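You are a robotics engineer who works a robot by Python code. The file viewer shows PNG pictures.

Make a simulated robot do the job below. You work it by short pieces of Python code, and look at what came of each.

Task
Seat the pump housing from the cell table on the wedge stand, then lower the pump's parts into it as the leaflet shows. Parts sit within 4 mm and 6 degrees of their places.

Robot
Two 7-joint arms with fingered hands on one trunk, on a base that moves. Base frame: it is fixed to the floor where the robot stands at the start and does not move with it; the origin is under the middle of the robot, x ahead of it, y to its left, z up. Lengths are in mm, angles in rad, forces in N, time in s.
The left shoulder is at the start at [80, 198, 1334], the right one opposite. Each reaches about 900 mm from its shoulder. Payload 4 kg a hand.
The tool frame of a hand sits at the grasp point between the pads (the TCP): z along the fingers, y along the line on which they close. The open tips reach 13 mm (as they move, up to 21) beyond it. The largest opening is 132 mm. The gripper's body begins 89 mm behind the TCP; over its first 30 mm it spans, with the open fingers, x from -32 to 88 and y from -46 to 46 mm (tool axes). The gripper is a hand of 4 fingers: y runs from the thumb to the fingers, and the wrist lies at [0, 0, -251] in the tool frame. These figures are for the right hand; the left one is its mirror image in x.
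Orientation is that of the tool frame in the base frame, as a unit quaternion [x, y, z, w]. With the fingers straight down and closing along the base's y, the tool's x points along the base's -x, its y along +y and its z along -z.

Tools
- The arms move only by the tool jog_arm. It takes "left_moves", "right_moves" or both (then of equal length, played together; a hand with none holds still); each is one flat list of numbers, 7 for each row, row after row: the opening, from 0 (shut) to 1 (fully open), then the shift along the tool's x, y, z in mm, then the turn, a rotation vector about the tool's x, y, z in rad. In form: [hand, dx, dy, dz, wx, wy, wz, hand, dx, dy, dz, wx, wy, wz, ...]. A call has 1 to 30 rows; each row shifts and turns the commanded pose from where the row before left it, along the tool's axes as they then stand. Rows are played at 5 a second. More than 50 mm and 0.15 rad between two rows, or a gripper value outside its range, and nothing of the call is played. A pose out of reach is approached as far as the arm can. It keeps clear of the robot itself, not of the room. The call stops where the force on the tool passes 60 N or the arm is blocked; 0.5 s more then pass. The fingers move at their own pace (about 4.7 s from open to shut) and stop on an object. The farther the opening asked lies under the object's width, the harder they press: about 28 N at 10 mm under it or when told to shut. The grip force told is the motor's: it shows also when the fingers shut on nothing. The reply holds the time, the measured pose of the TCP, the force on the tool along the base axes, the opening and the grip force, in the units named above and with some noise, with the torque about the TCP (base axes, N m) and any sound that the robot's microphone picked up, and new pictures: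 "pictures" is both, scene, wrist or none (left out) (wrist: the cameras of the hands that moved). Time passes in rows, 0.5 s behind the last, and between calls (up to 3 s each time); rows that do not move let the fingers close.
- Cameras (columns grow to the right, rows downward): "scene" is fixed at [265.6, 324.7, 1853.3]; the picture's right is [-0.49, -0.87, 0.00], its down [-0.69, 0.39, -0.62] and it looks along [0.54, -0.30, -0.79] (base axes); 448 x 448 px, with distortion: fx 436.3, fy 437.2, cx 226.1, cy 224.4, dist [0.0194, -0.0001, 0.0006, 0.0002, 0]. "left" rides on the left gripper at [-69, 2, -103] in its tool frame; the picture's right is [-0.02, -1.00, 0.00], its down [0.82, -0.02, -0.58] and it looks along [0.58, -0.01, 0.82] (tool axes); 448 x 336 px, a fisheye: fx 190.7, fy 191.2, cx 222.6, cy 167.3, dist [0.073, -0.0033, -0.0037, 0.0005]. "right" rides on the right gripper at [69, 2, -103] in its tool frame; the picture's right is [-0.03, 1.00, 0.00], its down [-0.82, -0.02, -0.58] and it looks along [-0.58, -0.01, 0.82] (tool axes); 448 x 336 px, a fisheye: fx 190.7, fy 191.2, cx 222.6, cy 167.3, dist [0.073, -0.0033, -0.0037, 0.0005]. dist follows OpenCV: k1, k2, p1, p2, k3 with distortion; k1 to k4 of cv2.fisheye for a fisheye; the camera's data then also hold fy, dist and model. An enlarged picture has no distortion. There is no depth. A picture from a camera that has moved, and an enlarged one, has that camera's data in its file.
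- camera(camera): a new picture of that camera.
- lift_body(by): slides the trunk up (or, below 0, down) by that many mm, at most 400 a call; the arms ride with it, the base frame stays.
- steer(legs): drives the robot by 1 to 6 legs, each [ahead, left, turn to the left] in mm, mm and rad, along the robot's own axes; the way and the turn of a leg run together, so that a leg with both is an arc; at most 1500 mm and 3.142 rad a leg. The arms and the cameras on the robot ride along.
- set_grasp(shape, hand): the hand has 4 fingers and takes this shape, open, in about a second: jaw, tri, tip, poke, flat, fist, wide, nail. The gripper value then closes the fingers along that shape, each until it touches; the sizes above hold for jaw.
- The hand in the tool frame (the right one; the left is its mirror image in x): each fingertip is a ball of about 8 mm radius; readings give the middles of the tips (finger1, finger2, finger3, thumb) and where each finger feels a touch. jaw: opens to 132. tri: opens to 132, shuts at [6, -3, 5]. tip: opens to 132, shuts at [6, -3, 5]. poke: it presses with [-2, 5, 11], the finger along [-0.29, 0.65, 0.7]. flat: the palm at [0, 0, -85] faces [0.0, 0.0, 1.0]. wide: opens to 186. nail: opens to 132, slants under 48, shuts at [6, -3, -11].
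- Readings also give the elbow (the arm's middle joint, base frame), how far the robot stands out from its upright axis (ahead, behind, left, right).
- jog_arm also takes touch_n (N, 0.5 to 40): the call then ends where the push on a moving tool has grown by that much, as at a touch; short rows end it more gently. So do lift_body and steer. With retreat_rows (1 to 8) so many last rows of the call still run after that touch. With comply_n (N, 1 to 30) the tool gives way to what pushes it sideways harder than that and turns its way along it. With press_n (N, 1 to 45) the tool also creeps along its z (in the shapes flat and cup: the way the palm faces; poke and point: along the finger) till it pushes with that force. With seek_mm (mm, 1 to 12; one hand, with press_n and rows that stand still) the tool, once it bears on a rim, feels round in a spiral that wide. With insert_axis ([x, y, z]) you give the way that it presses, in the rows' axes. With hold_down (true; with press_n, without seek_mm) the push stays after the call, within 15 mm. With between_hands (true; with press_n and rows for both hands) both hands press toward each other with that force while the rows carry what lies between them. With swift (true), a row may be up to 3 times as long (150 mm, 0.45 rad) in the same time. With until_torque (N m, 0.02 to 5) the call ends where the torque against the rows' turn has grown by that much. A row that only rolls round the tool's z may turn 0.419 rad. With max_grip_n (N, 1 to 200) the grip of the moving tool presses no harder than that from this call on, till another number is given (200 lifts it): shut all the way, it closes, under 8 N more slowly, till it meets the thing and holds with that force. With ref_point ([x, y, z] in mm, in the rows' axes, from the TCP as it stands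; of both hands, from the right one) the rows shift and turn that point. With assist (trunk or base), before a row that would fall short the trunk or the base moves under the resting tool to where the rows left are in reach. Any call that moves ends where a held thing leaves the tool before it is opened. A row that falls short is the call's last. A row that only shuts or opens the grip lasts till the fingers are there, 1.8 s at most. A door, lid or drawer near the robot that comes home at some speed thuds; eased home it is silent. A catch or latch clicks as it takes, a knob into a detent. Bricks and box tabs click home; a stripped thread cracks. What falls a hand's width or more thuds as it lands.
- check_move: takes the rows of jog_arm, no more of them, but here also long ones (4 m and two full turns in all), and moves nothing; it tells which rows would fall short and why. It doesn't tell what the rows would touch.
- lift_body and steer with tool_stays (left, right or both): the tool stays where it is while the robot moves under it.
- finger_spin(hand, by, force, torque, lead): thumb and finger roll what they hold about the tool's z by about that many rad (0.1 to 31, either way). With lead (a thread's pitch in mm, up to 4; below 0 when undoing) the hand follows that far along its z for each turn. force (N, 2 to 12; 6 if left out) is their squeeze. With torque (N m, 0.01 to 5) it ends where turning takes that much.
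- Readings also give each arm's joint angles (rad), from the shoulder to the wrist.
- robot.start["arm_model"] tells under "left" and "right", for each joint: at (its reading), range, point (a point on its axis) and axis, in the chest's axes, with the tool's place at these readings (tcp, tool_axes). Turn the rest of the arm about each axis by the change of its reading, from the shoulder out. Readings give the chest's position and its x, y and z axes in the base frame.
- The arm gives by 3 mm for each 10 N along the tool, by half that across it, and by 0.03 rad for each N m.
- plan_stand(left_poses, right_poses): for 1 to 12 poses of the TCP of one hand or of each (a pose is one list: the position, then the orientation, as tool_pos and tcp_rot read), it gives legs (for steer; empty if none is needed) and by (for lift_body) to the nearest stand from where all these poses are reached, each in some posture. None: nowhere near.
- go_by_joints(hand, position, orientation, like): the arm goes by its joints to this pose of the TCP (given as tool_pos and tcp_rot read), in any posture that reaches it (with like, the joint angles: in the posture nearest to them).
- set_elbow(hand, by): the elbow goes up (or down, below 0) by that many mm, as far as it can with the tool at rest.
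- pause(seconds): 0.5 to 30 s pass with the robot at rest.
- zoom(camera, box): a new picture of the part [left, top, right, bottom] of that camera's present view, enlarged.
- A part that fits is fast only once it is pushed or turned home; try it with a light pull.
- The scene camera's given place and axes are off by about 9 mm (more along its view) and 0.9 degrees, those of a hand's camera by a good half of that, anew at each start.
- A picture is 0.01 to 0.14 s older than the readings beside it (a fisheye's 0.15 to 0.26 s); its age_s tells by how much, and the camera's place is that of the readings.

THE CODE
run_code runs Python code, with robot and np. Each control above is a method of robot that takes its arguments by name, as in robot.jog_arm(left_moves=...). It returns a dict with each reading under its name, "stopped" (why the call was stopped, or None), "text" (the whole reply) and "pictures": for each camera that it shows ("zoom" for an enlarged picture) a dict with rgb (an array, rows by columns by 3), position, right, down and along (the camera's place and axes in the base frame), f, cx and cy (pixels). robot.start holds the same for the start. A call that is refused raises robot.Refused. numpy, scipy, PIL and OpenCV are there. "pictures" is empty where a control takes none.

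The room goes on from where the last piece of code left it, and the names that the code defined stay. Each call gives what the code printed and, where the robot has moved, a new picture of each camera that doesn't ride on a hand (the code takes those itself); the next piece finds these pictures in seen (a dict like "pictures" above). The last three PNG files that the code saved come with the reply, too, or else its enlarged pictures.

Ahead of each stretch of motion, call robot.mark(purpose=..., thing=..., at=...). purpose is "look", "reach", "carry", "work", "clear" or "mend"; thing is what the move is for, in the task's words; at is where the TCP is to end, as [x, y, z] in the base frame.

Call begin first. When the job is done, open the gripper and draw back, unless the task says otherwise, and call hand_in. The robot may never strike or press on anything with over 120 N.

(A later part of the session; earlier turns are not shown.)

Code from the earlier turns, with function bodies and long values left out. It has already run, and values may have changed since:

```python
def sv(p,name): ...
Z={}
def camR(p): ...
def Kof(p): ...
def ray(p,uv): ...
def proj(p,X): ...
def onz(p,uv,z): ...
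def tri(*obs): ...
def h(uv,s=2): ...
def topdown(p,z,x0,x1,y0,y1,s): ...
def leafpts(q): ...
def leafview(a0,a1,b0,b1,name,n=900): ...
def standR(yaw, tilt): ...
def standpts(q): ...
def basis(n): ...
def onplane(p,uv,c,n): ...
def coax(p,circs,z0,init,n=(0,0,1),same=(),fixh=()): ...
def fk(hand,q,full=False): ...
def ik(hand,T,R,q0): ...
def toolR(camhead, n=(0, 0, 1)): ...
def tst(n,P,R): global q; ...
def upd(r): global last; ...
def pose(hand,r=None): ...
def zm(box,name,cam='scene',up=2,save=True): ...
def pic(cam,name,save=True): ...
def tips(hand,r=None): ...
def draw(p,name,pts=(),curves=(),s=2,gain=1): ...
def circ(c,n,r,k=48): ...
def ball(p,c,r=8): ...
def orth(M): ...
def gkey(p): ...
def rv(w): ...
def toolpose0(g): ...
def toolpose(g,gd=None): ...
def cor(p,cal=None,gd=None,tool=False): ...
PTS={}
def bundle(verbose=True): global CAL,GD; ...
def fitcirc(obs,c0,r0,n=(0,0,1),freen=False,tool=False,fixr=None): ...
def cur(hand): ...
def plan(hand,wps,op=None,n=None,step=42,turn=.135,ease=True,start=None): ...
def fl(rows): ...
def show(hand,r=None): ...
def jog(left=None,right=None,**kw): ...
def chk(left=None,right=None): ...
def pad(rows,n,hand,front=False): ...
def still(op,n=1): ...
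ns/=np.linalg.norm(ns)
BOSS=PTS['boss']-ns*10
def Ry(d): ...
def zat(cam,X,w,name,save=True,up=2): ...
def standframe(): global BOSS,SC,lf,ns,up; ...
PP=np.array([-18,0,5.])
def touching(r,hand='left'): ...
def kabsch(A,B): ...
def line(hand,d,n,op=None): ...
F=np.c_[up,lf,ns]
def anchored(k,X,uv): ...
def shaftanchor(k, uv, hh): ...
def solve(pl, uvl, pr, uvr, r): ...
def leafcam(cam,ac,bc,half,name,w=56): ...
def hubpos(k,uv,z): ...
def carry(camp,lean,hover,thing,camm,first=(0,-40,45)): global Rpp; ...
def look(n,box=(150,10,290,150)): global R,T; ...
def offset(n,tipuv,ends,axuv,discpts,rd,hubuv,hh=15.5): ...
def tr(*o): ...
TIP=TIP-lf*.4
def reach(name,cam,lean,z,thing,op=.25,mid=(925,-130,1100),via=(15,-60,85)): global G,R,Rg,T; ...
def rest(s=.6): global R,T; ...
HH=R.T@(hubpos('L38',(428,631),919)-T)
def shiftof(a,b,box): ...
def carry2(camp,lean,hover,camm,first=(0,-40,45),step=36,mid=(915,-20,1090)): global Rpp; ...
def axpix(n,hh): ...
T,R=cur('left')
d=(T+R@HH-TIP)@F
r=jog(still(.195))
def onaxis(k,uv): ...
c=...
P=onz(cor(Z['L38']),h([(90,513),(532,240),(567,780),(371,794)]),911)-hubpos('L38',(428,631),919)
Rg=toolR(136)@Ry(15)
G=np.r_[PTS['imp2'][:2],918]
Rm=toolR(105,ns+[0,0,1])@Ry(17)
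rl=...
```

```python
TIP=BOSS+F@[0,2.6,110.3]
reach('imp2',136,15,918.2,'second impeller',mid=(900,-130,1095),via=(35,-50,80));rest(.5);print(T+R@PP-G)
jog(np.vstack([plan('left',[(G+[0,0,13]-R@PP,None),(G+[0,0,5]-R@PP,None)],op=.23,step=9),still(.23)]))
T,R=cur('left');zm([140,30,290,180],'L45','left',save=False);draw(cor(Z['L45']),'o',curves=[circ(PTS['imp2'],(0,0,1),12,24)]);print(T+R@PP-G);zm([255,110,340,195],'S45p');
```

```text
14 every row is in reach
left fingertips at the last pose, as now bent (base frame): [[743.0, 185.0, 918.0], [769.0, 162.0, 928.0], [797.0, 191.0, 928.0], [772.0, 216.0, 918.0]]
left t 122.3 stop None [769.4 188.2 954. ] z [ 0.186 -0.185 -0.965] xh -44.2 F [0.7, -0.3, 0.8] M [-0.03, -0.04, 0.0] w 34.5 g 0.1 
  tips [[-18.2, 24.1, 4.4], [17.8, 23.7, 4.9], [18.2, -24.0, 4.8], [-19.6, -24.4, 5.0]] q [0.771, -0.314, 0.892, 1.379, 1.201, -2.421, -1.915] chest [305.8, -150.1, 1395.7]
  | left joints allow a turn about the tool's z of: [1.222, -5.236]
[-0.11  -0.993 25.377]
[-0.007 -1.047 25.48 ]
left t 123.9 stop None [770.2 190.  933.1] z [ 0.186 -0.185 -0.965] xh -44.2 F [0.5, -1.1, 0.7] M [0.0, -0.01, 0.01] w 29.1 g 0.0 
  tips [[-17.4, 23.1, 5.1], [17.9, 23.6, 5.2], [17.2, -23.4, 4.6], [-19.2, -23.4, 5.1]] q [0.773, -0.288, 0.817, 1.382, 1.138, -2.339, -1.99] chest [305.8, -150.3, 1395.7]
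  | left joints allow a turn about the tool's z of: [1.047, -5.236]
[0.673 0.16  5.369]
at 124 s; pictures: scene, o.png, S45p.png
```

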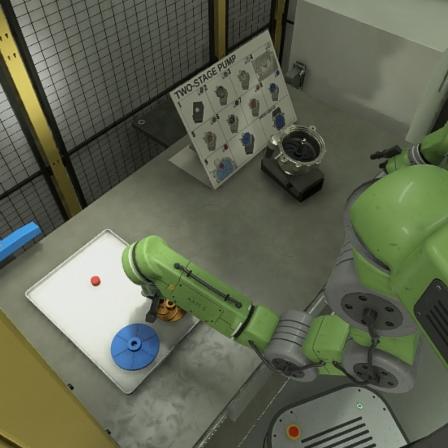

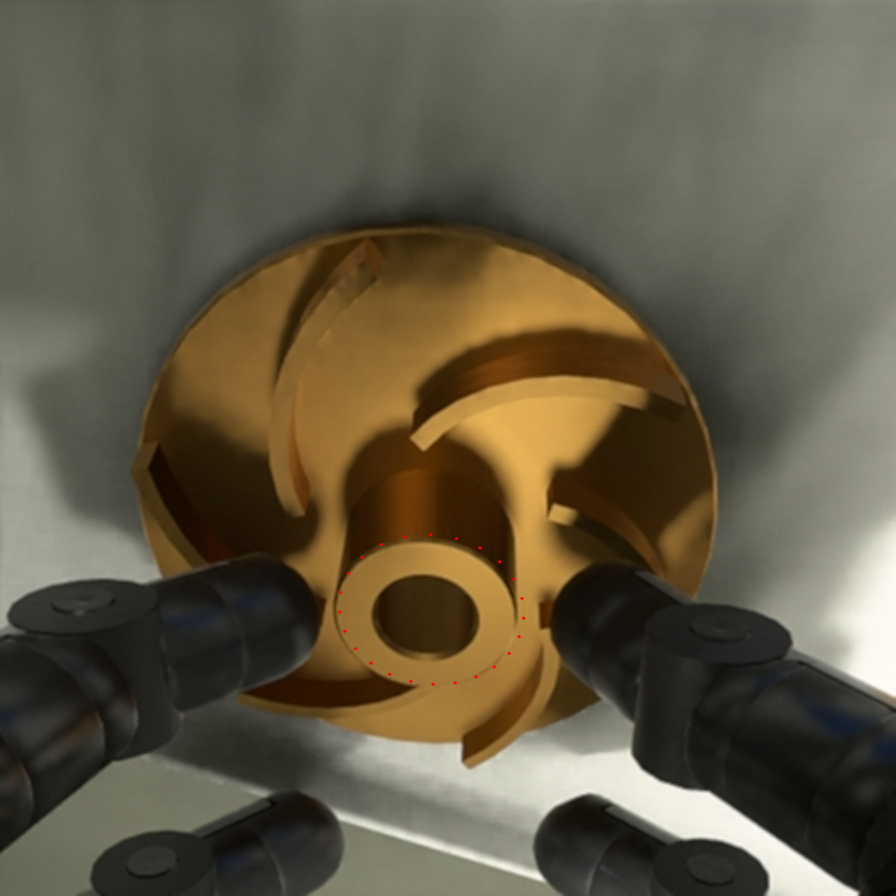

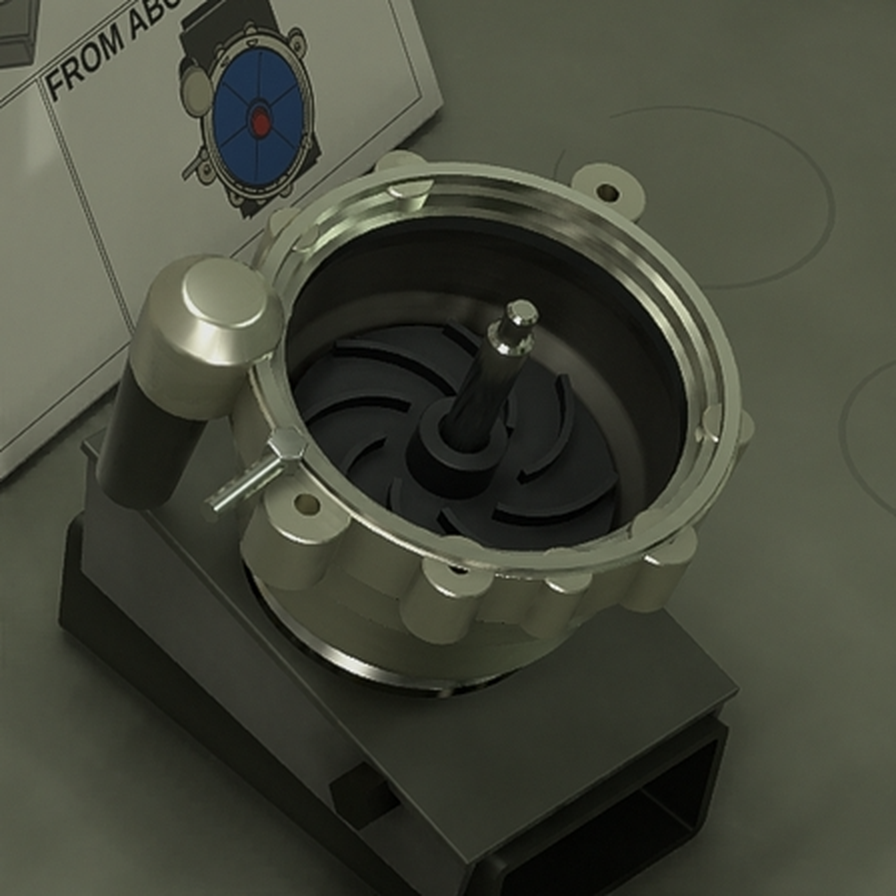

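```python
TIP=tr(('L44',(441,707)),('R44',(438,432)),('S45p',(522,311)))
Hc=hubpos('L45',(425,615),922);G=np.r_[(Hc[:2]+PTS['imp2'][:2])/2,918.5];print(Hc-PTS['imp2'])
jog(np.vstack([plan('left',[(G-R@PP,None)],n=1,op=.2),still(.08),still(.08,2)]));T,R=cur('left');zm([140,30,290,180],'L46','left');print(T+R@PP-G)
```

```text
rel [ -0.601   2.387 110.222] [0.57 0.35 0.26]
[-0.549 -0.643  0.032]
left t 125.3 stop None [769.7 189.  927.3] z [ 0.187 -0.183 -0.965] xh -44.3 F [-0.1, 0.6, 1.3] M [0.03, 0.0, -0.04] w 21.8 g 21.4 
  tips [[-17.8, 16.1, 2.9], [18.2, 5.6, -0.4], [18.3, -5.1, -0.7], [-17.5, -17.0, 3.8]] q [0.771, -0.286, 0.799, 1.386, 1.122, -2.318, -2.007] chest [305.7, -150.3, 1395.7]
  | left_mean force: [0.28, 0.09, 2.38]
  | left_touch: [[-17.6, 10.8, 2.9], -, -, [-18.8, -11.4, 3.4]]
  | right_mean force: [-0.03, -0.15, -0.11]
  | left joints allow a turn about the tool's z of: [1.047, -5.236]
[ 0.382 -0.492 -1.35 ]
at 125 s; pictures: scene, L46.png
```

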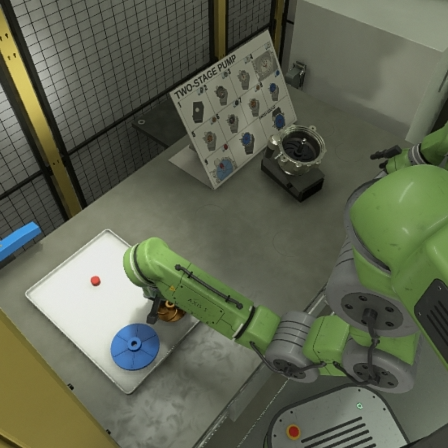

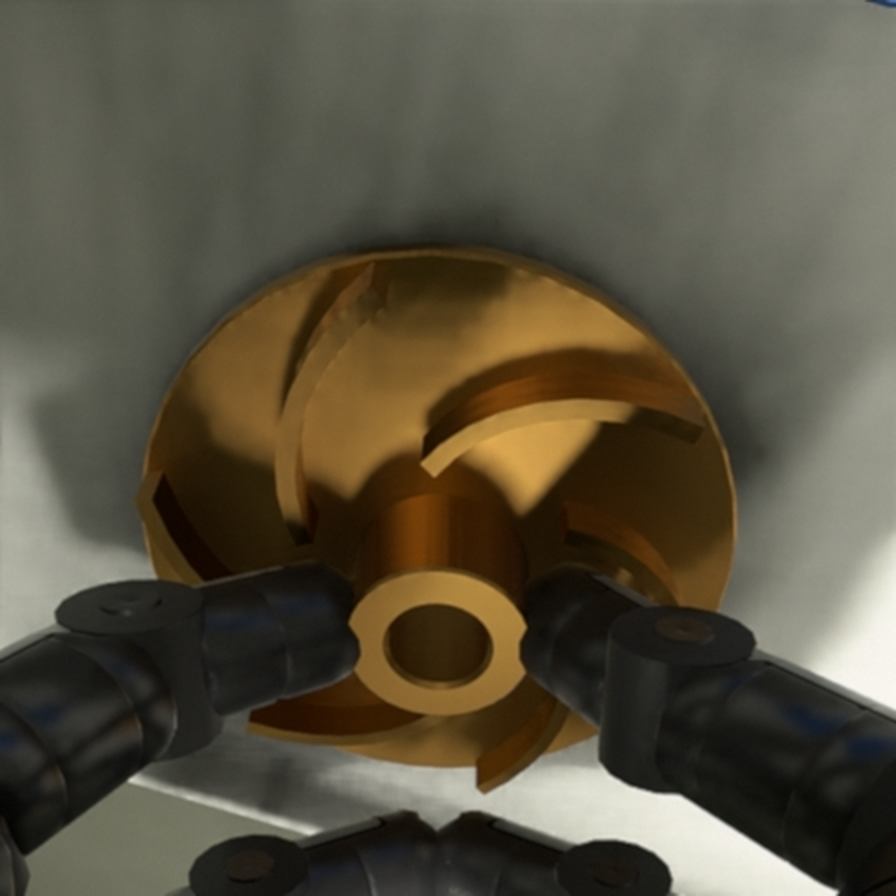

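```python
HH=R.T@(hubpos('L46',(438,645),922)-T);NH=R.T@[0,0,1.];print(HH)
P=onz(cor(Z['L46']),h([(144,502),(698,432),(483,788),(250,730)]),913)-(T+R@HH);a=np.mean(np.degrees(np.arctan2(P[:,1],P[:,0]))%60);camp=135.7+(44.5-60-a);print(a,camp)
robot.mark(purpose='carry',thing='second impeller',at=fl(TIP-ns*31-toolR(camp,ns)@Ry(15)@HH))
r=jog(line('left',[0,0,27],3))
if r['stopped'] is None and touching(r).count('[')>=3:
    carry2(camp,15,31,112,first=(25,-35,45),mid=(875,-40,1075));look(47,(140,20,290,170))
```

```text
[-17.392  -0.516   0.14 ]
25.11704538861423 95.08295461138576
left t 126.4 stop None [770.2 189.9 954. ] z [ 0.188 -0.184 -0.965] xh -44.3 F [0.4, 0.5, -1.1] M [-0.1, 0.01, 0.03] w 21.4 g 21.9 
  tips [[-18.0, 16.0, 4.4], [18.5, 5.4, -1.0], [18.3, -5.1, -0.7], [-19.2, -16.8, 4.7]] q [0.773, -0.316, 0.897, 1.374, 1.199, -2.419, -1.918] chest [306.0, -150.0, 1395.6]
  | left_touch: [[-18.2, 10.9, 3.7], -, -, [-19.3, -12.1, 4.0]]
  | left joints allow a turn about the tool's z of: [1.222, -5.236]
16 every row is in reach
left fingertips at the last pose, as now bent (base frame): [[918.0, -294.0, 1095.0], [928.0, -327.0, 1110.0], [939.0, -326.0, 1112.0], [950.0, -290.0, 1102.0]]
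left t 131.4 stop None [ 934.4 -310.2 1106.6] z [ 0.234 -0.224 -0.946] xh -87.8 F [-0.6, -0.2, -1.1] M [-0.03, -0.02, 0.0] w 18.6 g 21.7 
  tips [[-18.1, 17.6, 3.8], [18.0, 4.3, -0.1], [18.3, -5.1, -0.7], [-18.1, -15.8, 4.0]] q [-0.377, 0.51, 0.712, 0.869, 0.848, -2.203, -1.721] chest [307.1, -152.2, 1397.2]
  | left_mean force: [0.19, 0.05, -2.04]
  | left_touch: [[-18.2, 12.1, 4.4], -, -, [-19.0, -11.4, 3.9]]
  | right_mean force: [-0.19, -0.18, 0.18]
  | left joints allow a turn about the tool's z of: [1.396, -4.887]
hub [ 0.885 -1.073 28.679] axis [ 0.004 -0.004  1.   ]
at 131 s; pictures: scene, L47.png, R47.png
```

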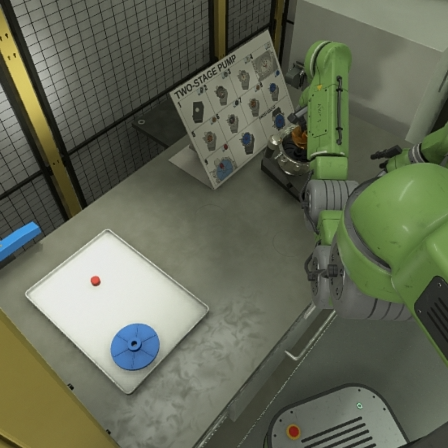

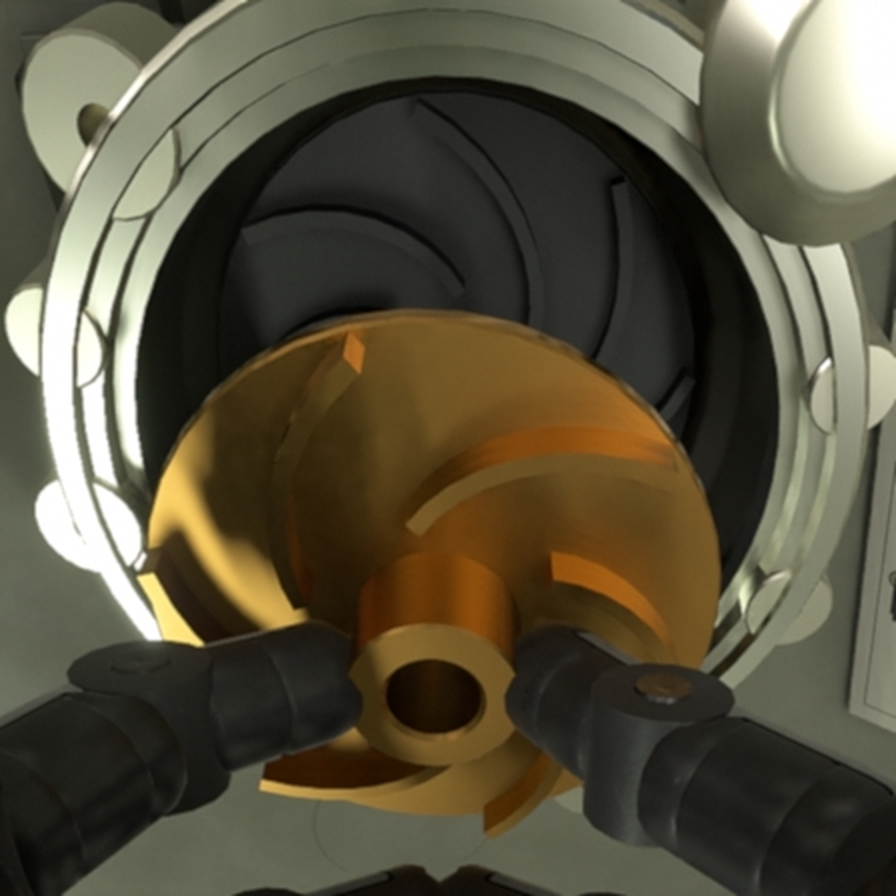

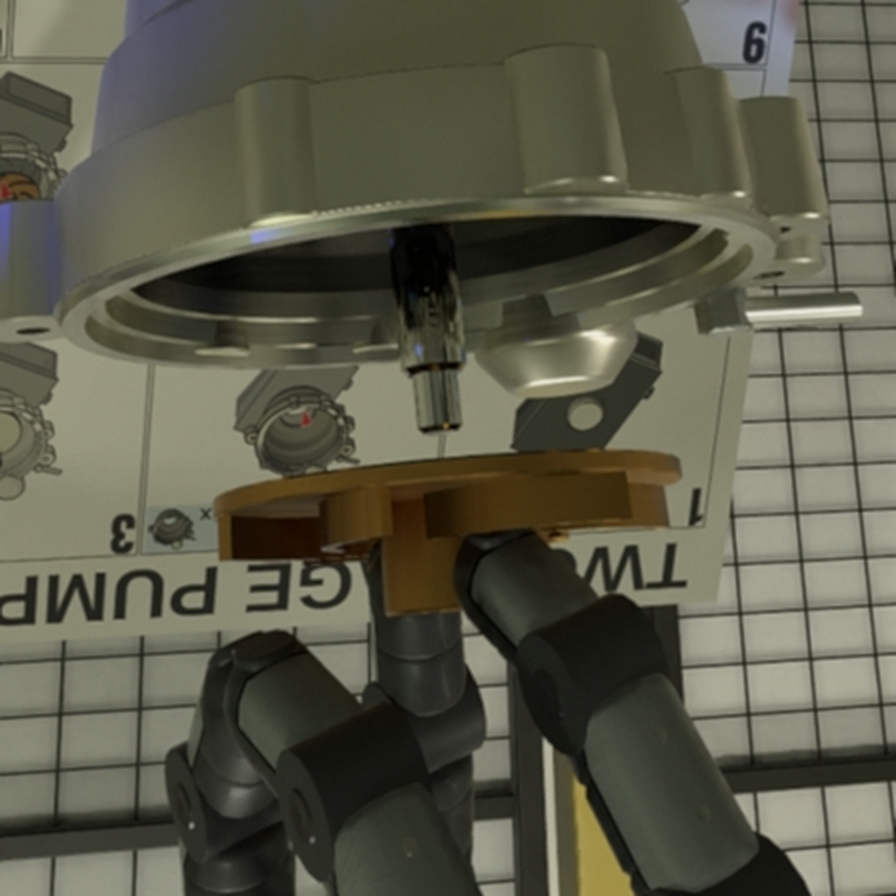

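```python
o=offset(47,(440,433),[(215,517),(682,473)],axpix(47,60),[(147,555),(721,570),(430,318),(250,372),(620,385),(190,432),(690,470),(450,814)],39.6,(435,697))
if np.hypot(o[0],o[1])<2:
    d0=(T+R@HH-TIP)@F-np.r_[o[:2],0]
    r=jog(np.vstack([line('left',F@[-o[0],-o[1],-4.5],1),line('left',F@[0,0,-32],8)]),touch_n=4)
    T,R=cur('left');d=(T+R@HH-TIP)@F;print(d,d0)
    if r['stopped'] is None and touching(r).count('[')>=3:
        r=jog(np.vstack([line('left',F@[(d0[0]-d[0])*.5,(d0[1]-d[1])*.5,-16],4),line('left',F@[0,0,-12],6)]),touch_n=4)
    look(48,(100,20,340,260))
```

```text
shift [ 0. -0. -0.]
disc centre [-0.243 -1.174 10.503] tilt [ 1.125 -0.576] [39.391 16.04 ] 4.752309812194312
left t 133.7 stop None [ 941.  -307.5 1071.6] z [ 0.234 -0.224 -0.946] xh -87.8 F [0.3, -1.5, -0.7] M [-0.05, 0.04, -0.03] w 18.6 g 22.1 
  tips [[-18.1, 17.6, 3.8], [18.0, 4.3, -0.1], [18.3, -5.1, -0.7], [-18.1, -15.8, 4.0]] q [-0.365, 0.506, 0.635, 0.876, 0.784, -2.091, -1.805] chest [307.3, -152.4, 1397.2]
  | left_touch: [[-17.9, 11.8, 4.3], -, -, [-17.5, -11.1, 4.3]]
  | left joints allow a turn about the tool's z of: [1.222, -4.887]
[ 1.042  0.731 -6.63 ] [ 1.127  0.101 28.679]
left t 136.3 stop stopped in row 10 (left hand): the force on the tool changed by as much as was asked; the commanded pose now lies on the row's line, as far along as the tool got [ 948.8 -305.3 1049.3] z [ 0.232 -0.223 -0.947] xh -87.9 F [-1.0, -1.4, 1.1] M [0.0, 0.01, 0.01] w 18.5 g 21.5 
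  tips [[-18.1, 17.6, 3.8], [18.0, 4.3, -0.1], [18.3, -5.1, -0.7], [-19.2, -16.4, 3.6]] q [-0.36, 0.52, 0.578, 0.862, 0.74, -2.009, -1.859] chest [305.8, -152.1, 1395.7]
  | left_touch: [[-17.6, 12.2, 3.6], -, -, [-19.7, -11.0, 4.2]]
  | left joints allow a turn about the tool's z of: [1.222, -5.061]
  | stopped in row 10 (left hand): the force on the tool changed by as much as was asked; the commanded pose now lies on the row's line, as far along as the tool got
hub [  2.23    1.353 -29.965] axis [ 0.005 -0.005  1.   ]
at 136 s; pictures: scene, L48.png, R48.png
```

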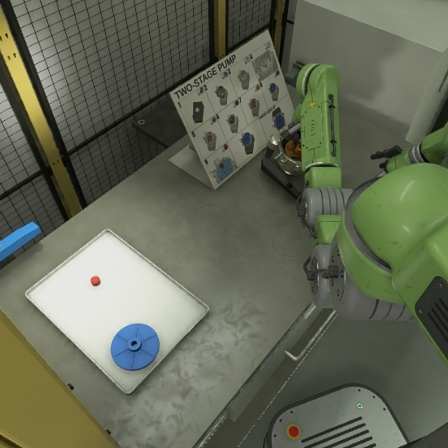

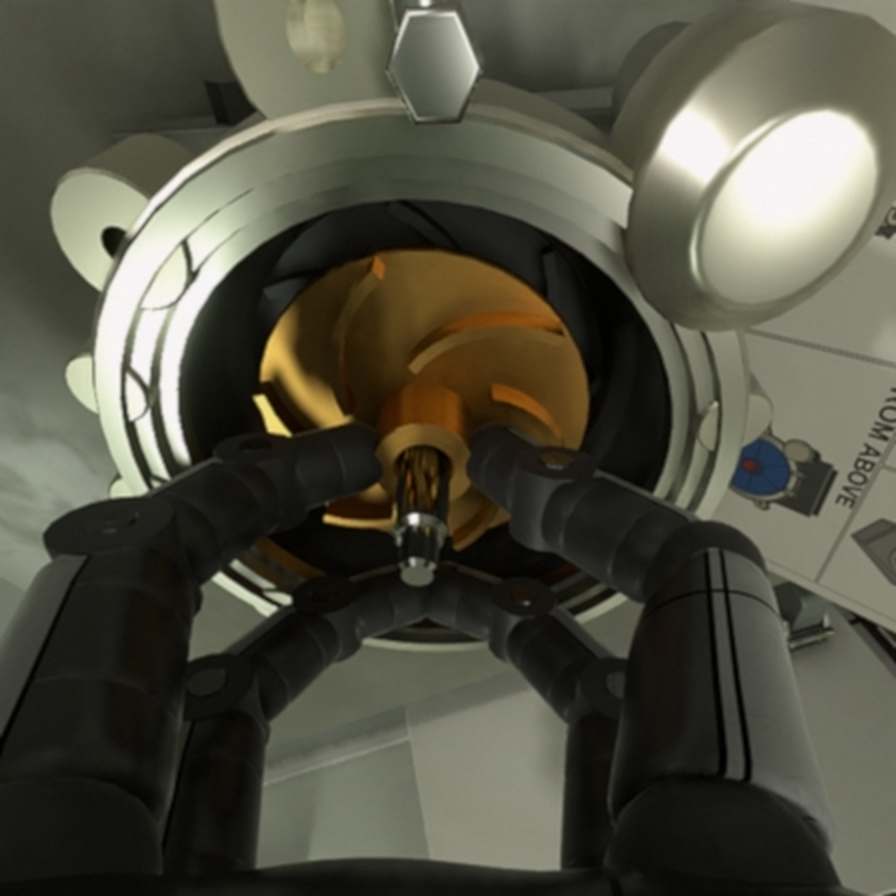

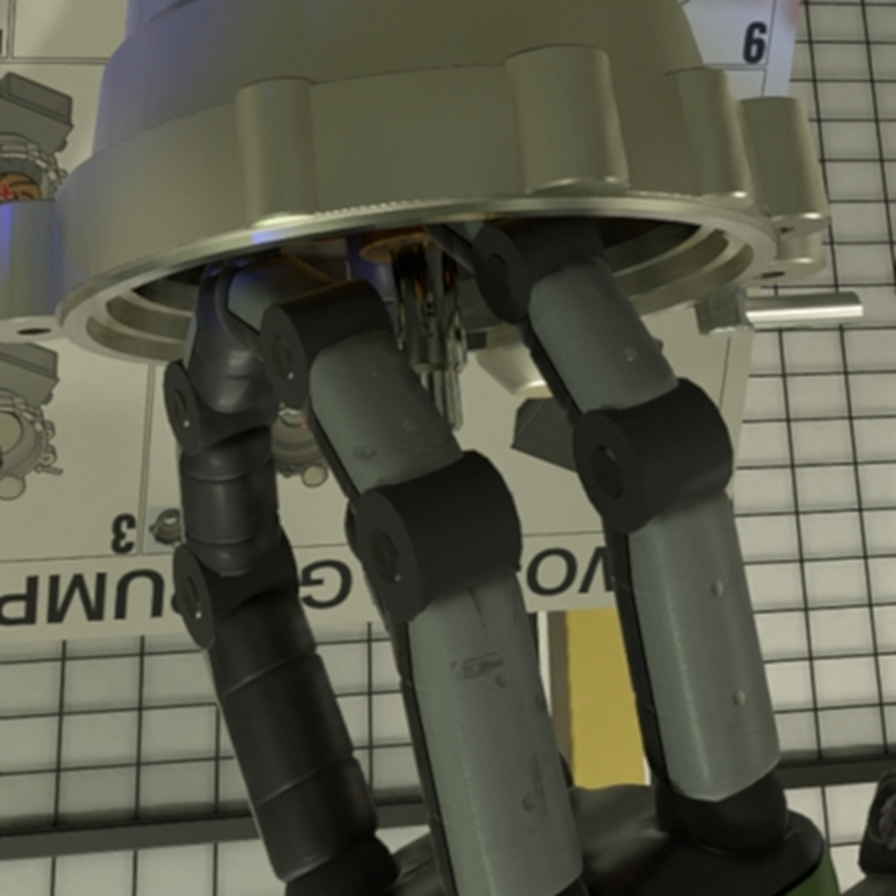

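```python
robot.mark(purpose='clear',thing='second impeller',at=fl(T+ns*58))
r=jog(np.vstack([line('left',F@[-.5,-.5,2],1,op=.195),still(.195),plan('left',[(T+ns*56,None)],step=25,op=.195),still(.195)]))
look(49,(140,0,290,150));zm([255,110,340,195],'S49p');
for cam in(150.5,90.5):
    Rg=toolR(cam)@Ry(10);G=np.r_[PTS['cover'][:2],921];Rm=toolR(105,ns+[0,0,1])@Ry(15)
    rl=plan('left',[(np.array([900,-100,1090])-Rm@PP,Rm),(G+[60,-55,65]-Rg@PP,Rg),(G+[0,0,24]-Rg@PP,Rg),(G-Rg@PP,Rg)],op=.3);chk(rl)
```

```text
left t 137.8 stop None [ 933.5 -307.7 1104.8] z [ 0.235 -0.223 -0.946] xh -88.0 F [0.5, -0.2, 0.3] M [-0.02, 0.01, -0.02] w 24.1 g 0.0 
  tips [[-18.2, 21.1, 5.7], [18.7, 20.6, 5.2], [18.3, -19.7, 4.5], [-19.5, -21.4, 6.3]] q [-0.375, 0.508, 0.717, 0.857, 0.84, -2.19, -1.731] chest [306.1, -152.9, 1394.4]
  | left joints allow a turn about the tool's z of: [1.396, -4.887]
hub [ 1.054  1.037 27.201] axis [ 0.002 -0.004  1.   ]
every row is in reach
left fingertips at the last pose, as now bent (base frame): [[696.0, 294.0, 920.0], [728.0, 278.0, 927.0], [747.0, 313.0, 927.0], [716.0, 331.0, 920.0]]
every row is in reach
left fingertips at the last pose, as now bent (base frame): [[686.0, 313.0, 920.0], [687.0, 277.0, 927.0], [727.0, 278.0, 927.0], [728.0, 314.0, 920.0]]
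at 138 s; pictures: scene, L49.png, R49.png, S49p.png
```

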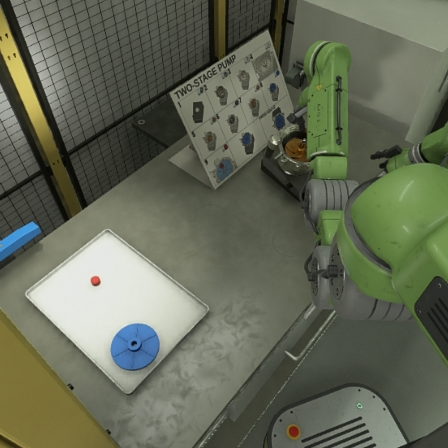

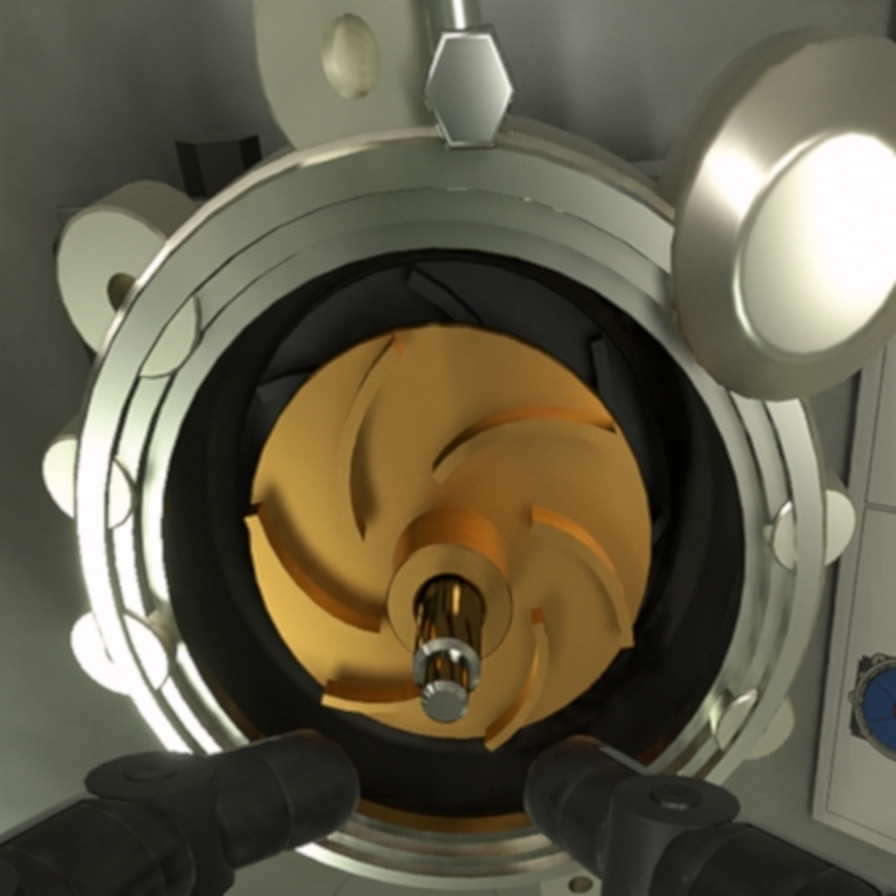

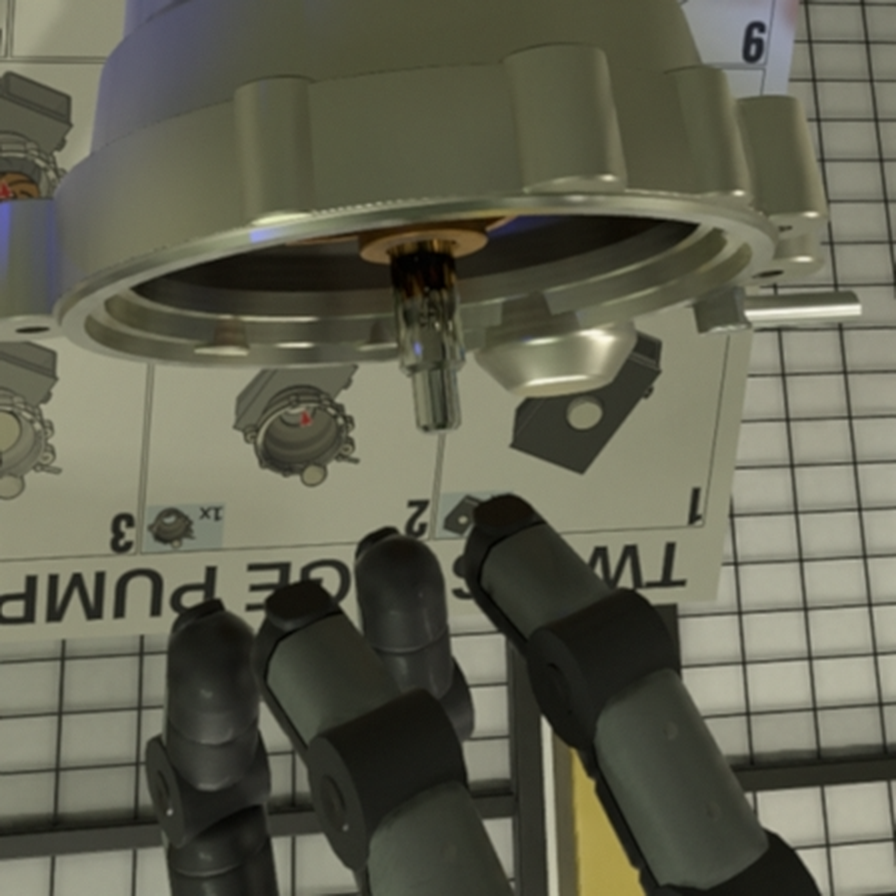

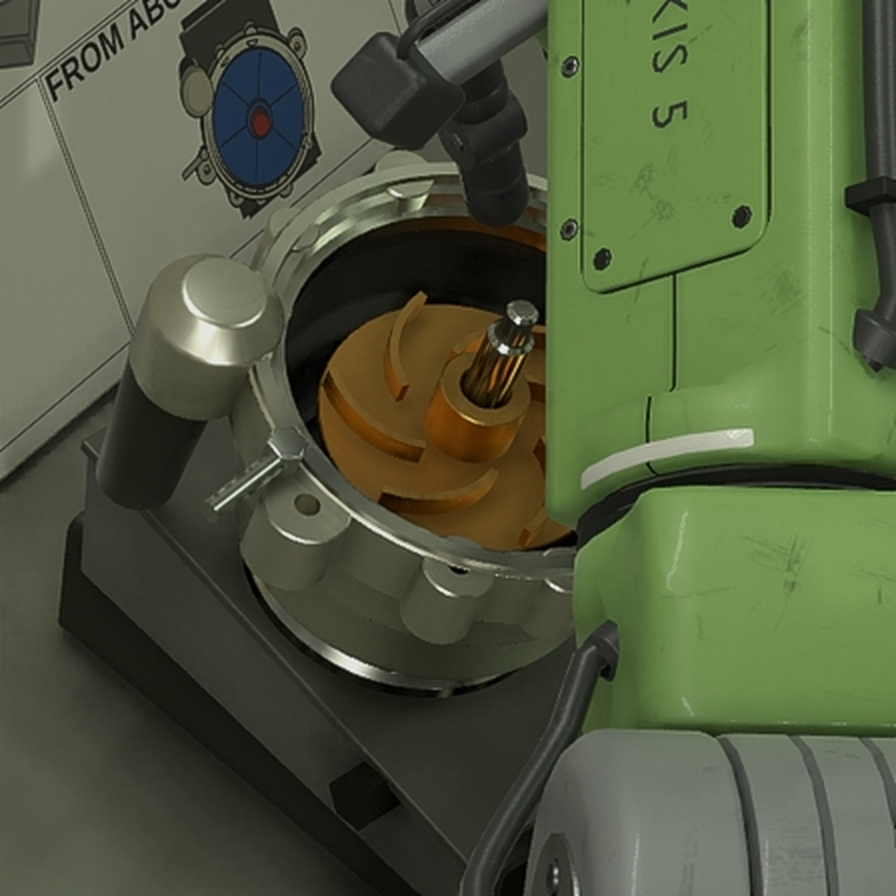

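```python
tr(('L49',(450,605)),('R49',(423,244)),('S49p',(484,386)));TIP=tr(('L49',(445,703)),('R49',(439,432)),('S49p',(521,312)))
reach('cover',150.5,10,921,'blue cover',op=.29,mid=(900,-100,1090),via=(60,-55,65));rest(.5);print(T+R@PP-G)
jog(np.vstack([plan('left',[(G+[0,0,14]-R@PP,None),(G+[0,0,6]-R@PP,None)],op=.28,step=9),still(.28)]))
T,R=cur('left');zm([130,20,300,190],'L50','left',save=False);draw(cor(Z['L50']),'o',curves=[circ(PTS['cover'],(0,0,1),14.8,24)]);print(T+R@PP-G)
```

```text
rel [-0.579  3.694 78.884] [0.53 0.45 0.91]
  rel [ -0.574   3.115 110.148] [0.17 0.15 0.08]
17 every row is in reach
left fingertips at the last pose, as now bent (base frame): [[697.0, 295.0, 920.0], [728.0, 278.0, 927.0], [748.0, 313.0, 927.0], [717.0, 332.0, 920.0]]
left t 142.3 stop None [720.1 302.  951.8] z [ 0.153 -0.086 -0.985] xh -29.6 F [-0.5, 0.4, 0.5] M [-0.03, -0.01, 0.0] w 36.4 g 0.1 
  tips [[-18.3, 26.9, 6.3], [18.8, 26.6, 4.8], [17.5, -26.0, 5.5], [-19.1, -26.7, 6.5]] q [1.016, -0.232, 0.93, 1.239, 1.112, -2.426, -1.934] chest [304.9, -150.8, 1393.5]
  | left joints allow a turn about the tool's z of: [1.222, -5.236]
[-0.986 -2.724 23.084]
[-1.029 -2.787 23.09 ]
left t 143.8 stop None [722.2 306.1 934.9] z [ 0.153 -0.086 -0.985] xh -29.6 F [0.2, 0.4, 0.6] M [0.02, 0.01, -0.03] w 36.1 g 0.0 
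  tips [[-18.3, 26.9, 6.3], [17.8, 25.9, 5.2], [17.6, -26.2, 5.0], [-19.1, -26.7, 6.5]] q [1.023, -0.201, 0.864, 1.236, 1.063, -2.361, -1.995] chest [304.8, -151.1, 1393.5]
  | left joints allow a turn about the tool's z of: [1.222, -5.236]
[0.867 1.204 6.356]
at 144 s; pictures: scene, o.png
```

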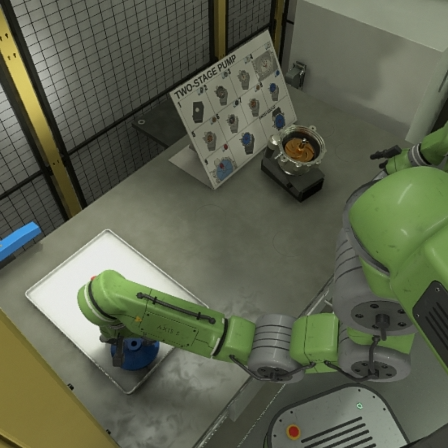

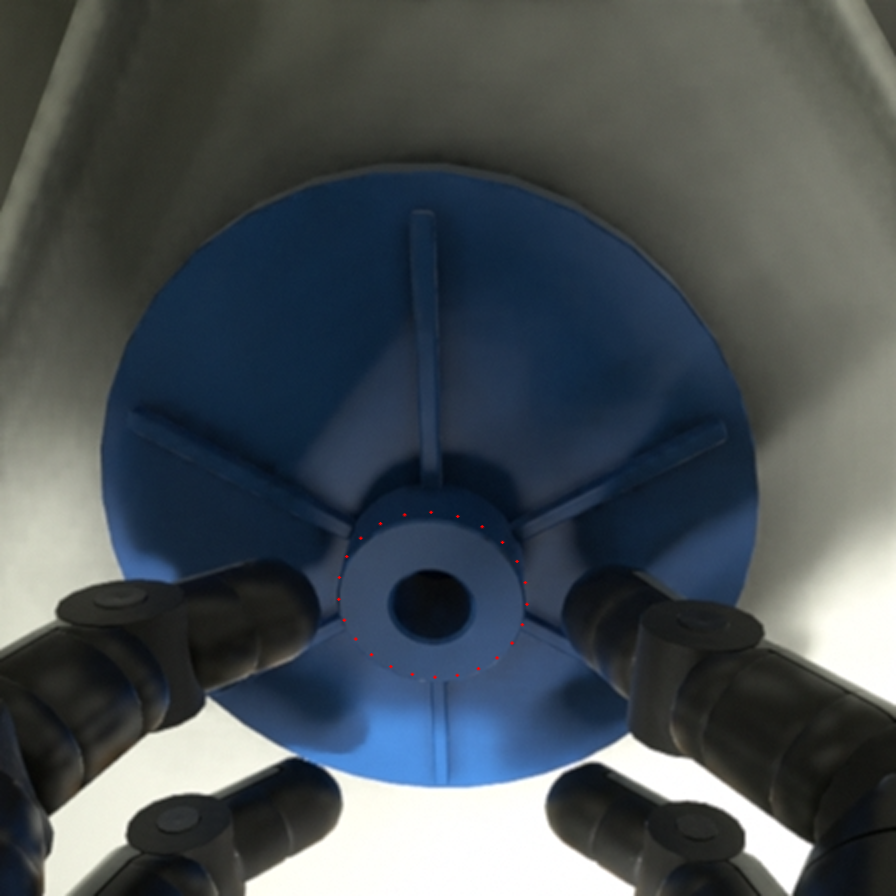

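```python
Hc=hubpos('L50',(432,606),923.3);print(Hc-PTS['cover']);G=np.r_[(2*Hc[:2]+PTS['cover'][:2])/3,920.2]
jog(np.vstack([plan('left',[(G+[0,0,3]-R@PP,None),(G-R@PP,None)],n=2,op=.25),still(.12),still(.12,2)]));T,R=cur('left');zm([130,20,300,190],'L51','left');print(T+R@PP-G)
```

```text
[ 0.526 -0.437  0.305]
left t 146.3 stop None [720.5 306.  928.3] z [ 0.151 -0.083 -0.985] xh -29.7 F [0.0, 0.2, 4.1] M [0.05, 0.03, -0.03] w 21.9 g 17.8 
  tips [[-17.7, 20.0, 3.8], [18.0, 5.1, -0.2], [18.5, -5.6, 0.0], [-18.1, -18.5, 3.5]] q [1.021, -0.197, 0.843, 1.241, 1.042, -2.335, -2.014] chest [304.6, -151.1, 1393.5]
  | left_mean force: [0.54, 0.48, 2.43]
  | left_touch: [[-18.3, 16.1, 5.2], -, -, [-19.6, -13.8, 5.2]]
  | right_mean force: [-0.23, 0.02, 0.15]
  | left joints allow a turn about the tool's z of: [1.047, -5.236]
[-0.105  1.317  0.581]
at 146 s; pictures: scene, L51.png
```

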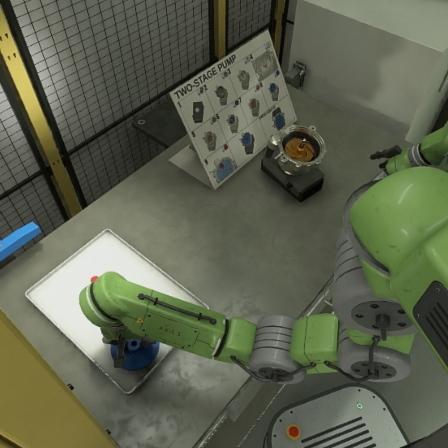

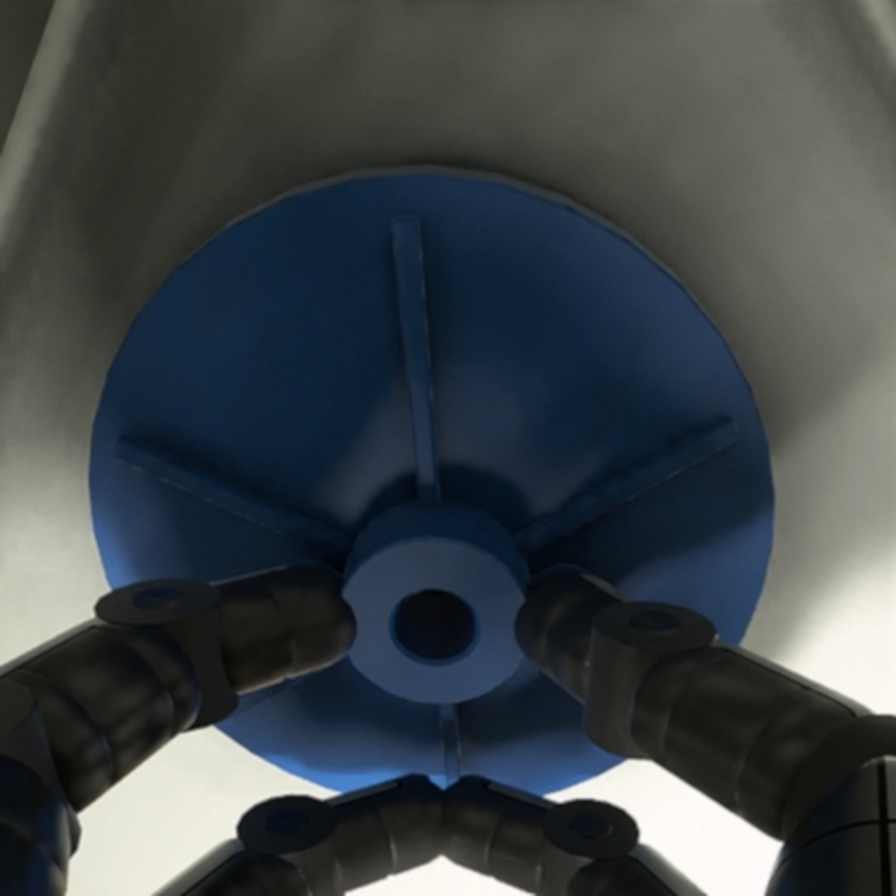

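```python
HH=R.T@(hubpos('L51',(435,627),923.3)-T);NH=R.T@[0,0,1.];print(HH)
P=onz(cor(Z['L51']),h([(405,222),(118,449),(734,431)]),913)-(T+R@HH);a=np.degrees(np.arctan2(P[:,1],P[:,0]))%60;camp=150.3+(39-60-a.mean());print(a,camp)
robot.mark(purpose='carry',thing='blue cover',at=fl(TIP-ns*12-toolR(camp,ns)@Ry(10)@HH))
jog(np.vstack([line('left',[0,0,24],3),still(.12,1)]));T,R=cur('left');zm([130,20,300,190],'L52','left')
rest(.6);zm([130,20,300,190],'L53','left');show('left');print(shiftof('L52','L53',(370,560,500,690)),shiftof('L51','L53',(370,560,500,690)))
```

```text
[-17.575   0.81    2.516]
[33.604 34.514 32.487] 95.76524814715177
left t 147.6 stop None [722.3 306.9 953.9] z [ 0.154 -0.086 -0.984] xh -29.6 F [-1.0, 0.0, -0.8] M [0.0, -0.01, 0.02] w 20.1 g 12.7 
  tips [[-17.6, 20.1, 4.9], [17.9, 5.9, 1.2], [17.9, -6.2, 1.5], [-17.8, -19.0, 5.0]] q [1.019, -0.22, 0.93, 1.223, 1.112, -2.424, -1.939] chest [305.1, -150.7, 1393.5]
  | left_touch: [[-17.5, 14.7, 4.8], -, -, [-19.4, -14.2, 5.5]]
  | left joints allow a turn about the tool's z of: [1.222, -5.236]
left t 148.2 stop None [722.2 306.9 953.8] z [ 0.154 -0.086 -0.984] xh -29.6 F [-1.1, 0.3, -1.5] M [0.01, -0.01, -0.01] w 20.6 g 13.4 
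  tips [[-17.6, 20.1, 4.9], [17.9, 5.9, 1.2], [17.9, -6.2, 1.5], [-18.8, -19.6, 5.1]] q [1.021, -0.218, 0.93, 1.223, 1.112, -2.424, -1.941] chest [305.0, -150.7, 1393.5]
  | left_mean force: [-0.13, -0.04, -1.25]
  | left_touch: [[-18.3, 14.9, 4.4], -, -, [-18.9, -14.4, 4.0]]
  | right_mean force: [-0.08, 0.08, -0.01]
[0.508 0.192] [ 0.869 -2.528]
at 148 s; pictures: scene, L52.png, L53.png
```

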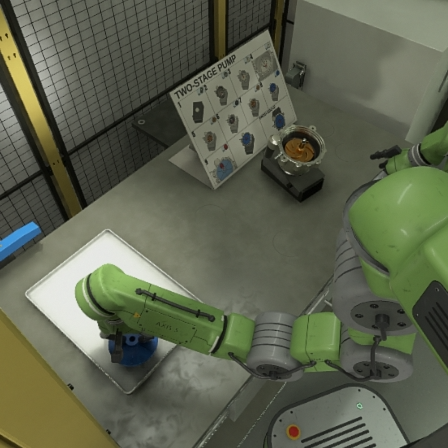

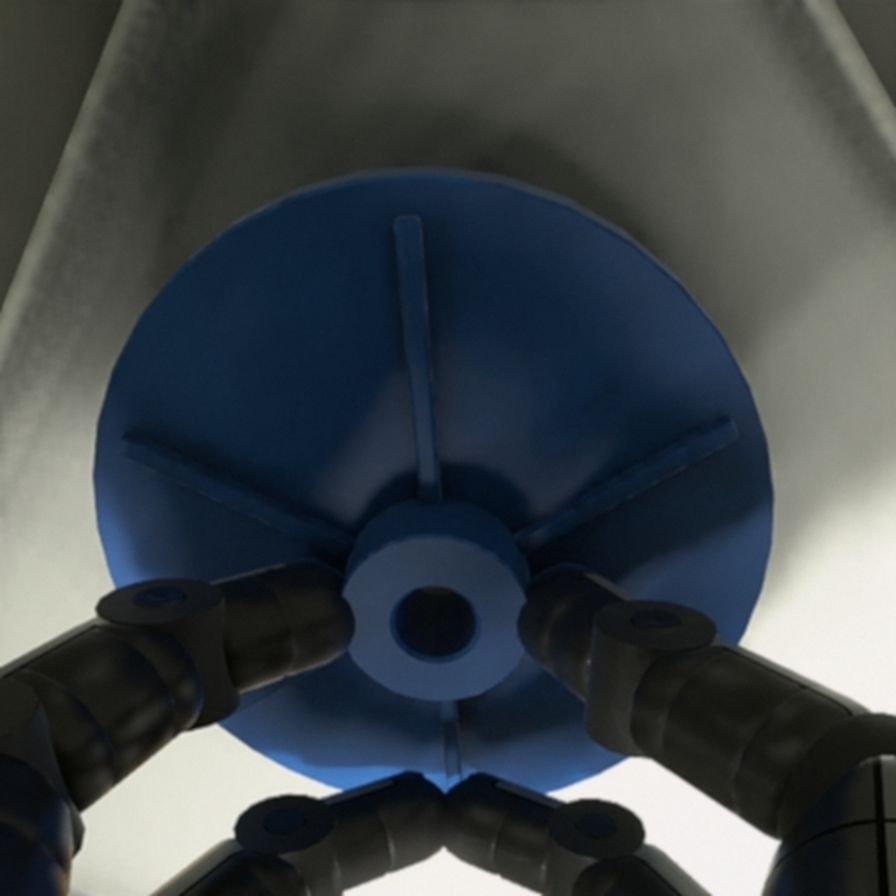

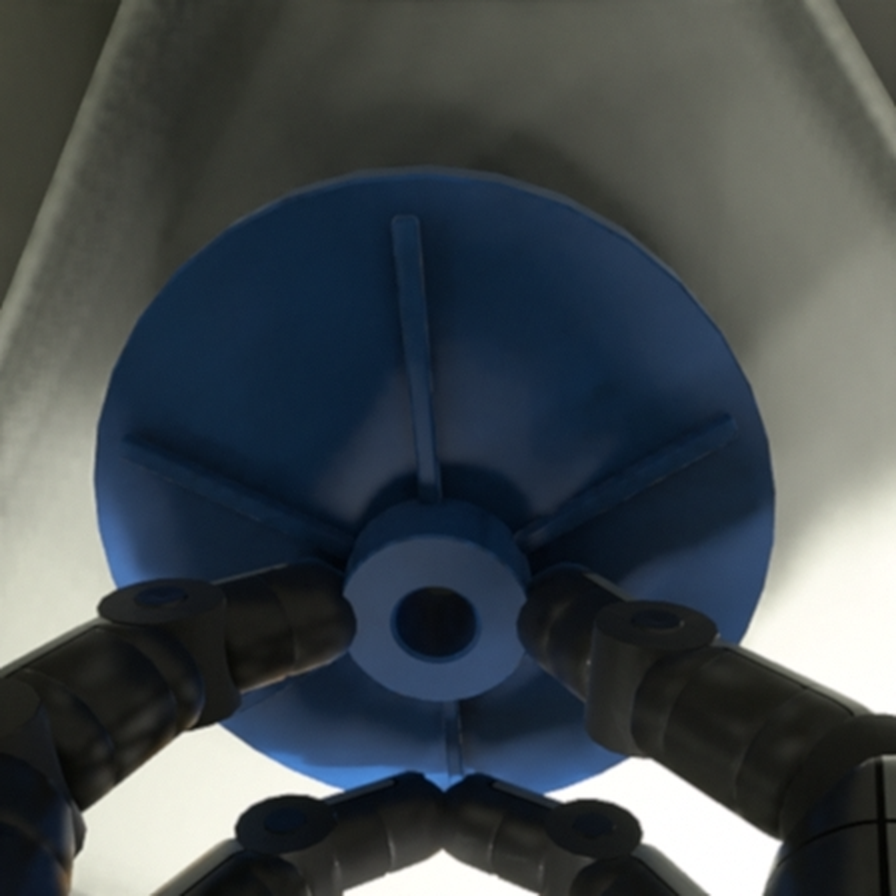

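```python
if carry2(camp,10,32,115,first=(45,-45,35),mid=(885,-20,1070),step=34): look(54,(120,10,310,200))
```

```text
21 every row is in reach
left fingertips at the last pose, as now bent (base frame): [[914.0, -295.0, 1096.0], [929.0, -329.0, 1108.0], [940.0, -327.0, 1111.0], [952.0, -290.0, 1104.0]]
left t 154.2 stop None [ 933.9 -309.7 1106.5] z [ 0.231 -0.136 -0.963] xh -86.6 F [0.5, -0.2, -0.4] M [-0.01, 0.02, 0.03] w 20.5 g 12.9 
  tips [[-17.6, 20.1, 4.9], [17.9, 5.9, 1.2], [17.9, -6.2, 1.5], [-18.8, -19.6, 5.1]] q [-0.414, 0.564, 0.724, 0.773, 0.787, -2.244, -1.676] chest [306.4, -152.0, 1392.7]
  | left_mean force: [0.08, -0.04, -0.68]
  | left_touch: [[-18.4, 15.1, 4.2], -, -, [-19.3, -13.9, 5.1]]
  | right_mean force: [0.13, 0.25, -0.12]
  | left joints allow a turn about the tool's z of: [1.396, -4.887]
hub [-1.084 -1.623 28.559] axis [ 0.006 -0.004  1.   ]
at 154 s; pictures: scene, L54.png, R54.png
```

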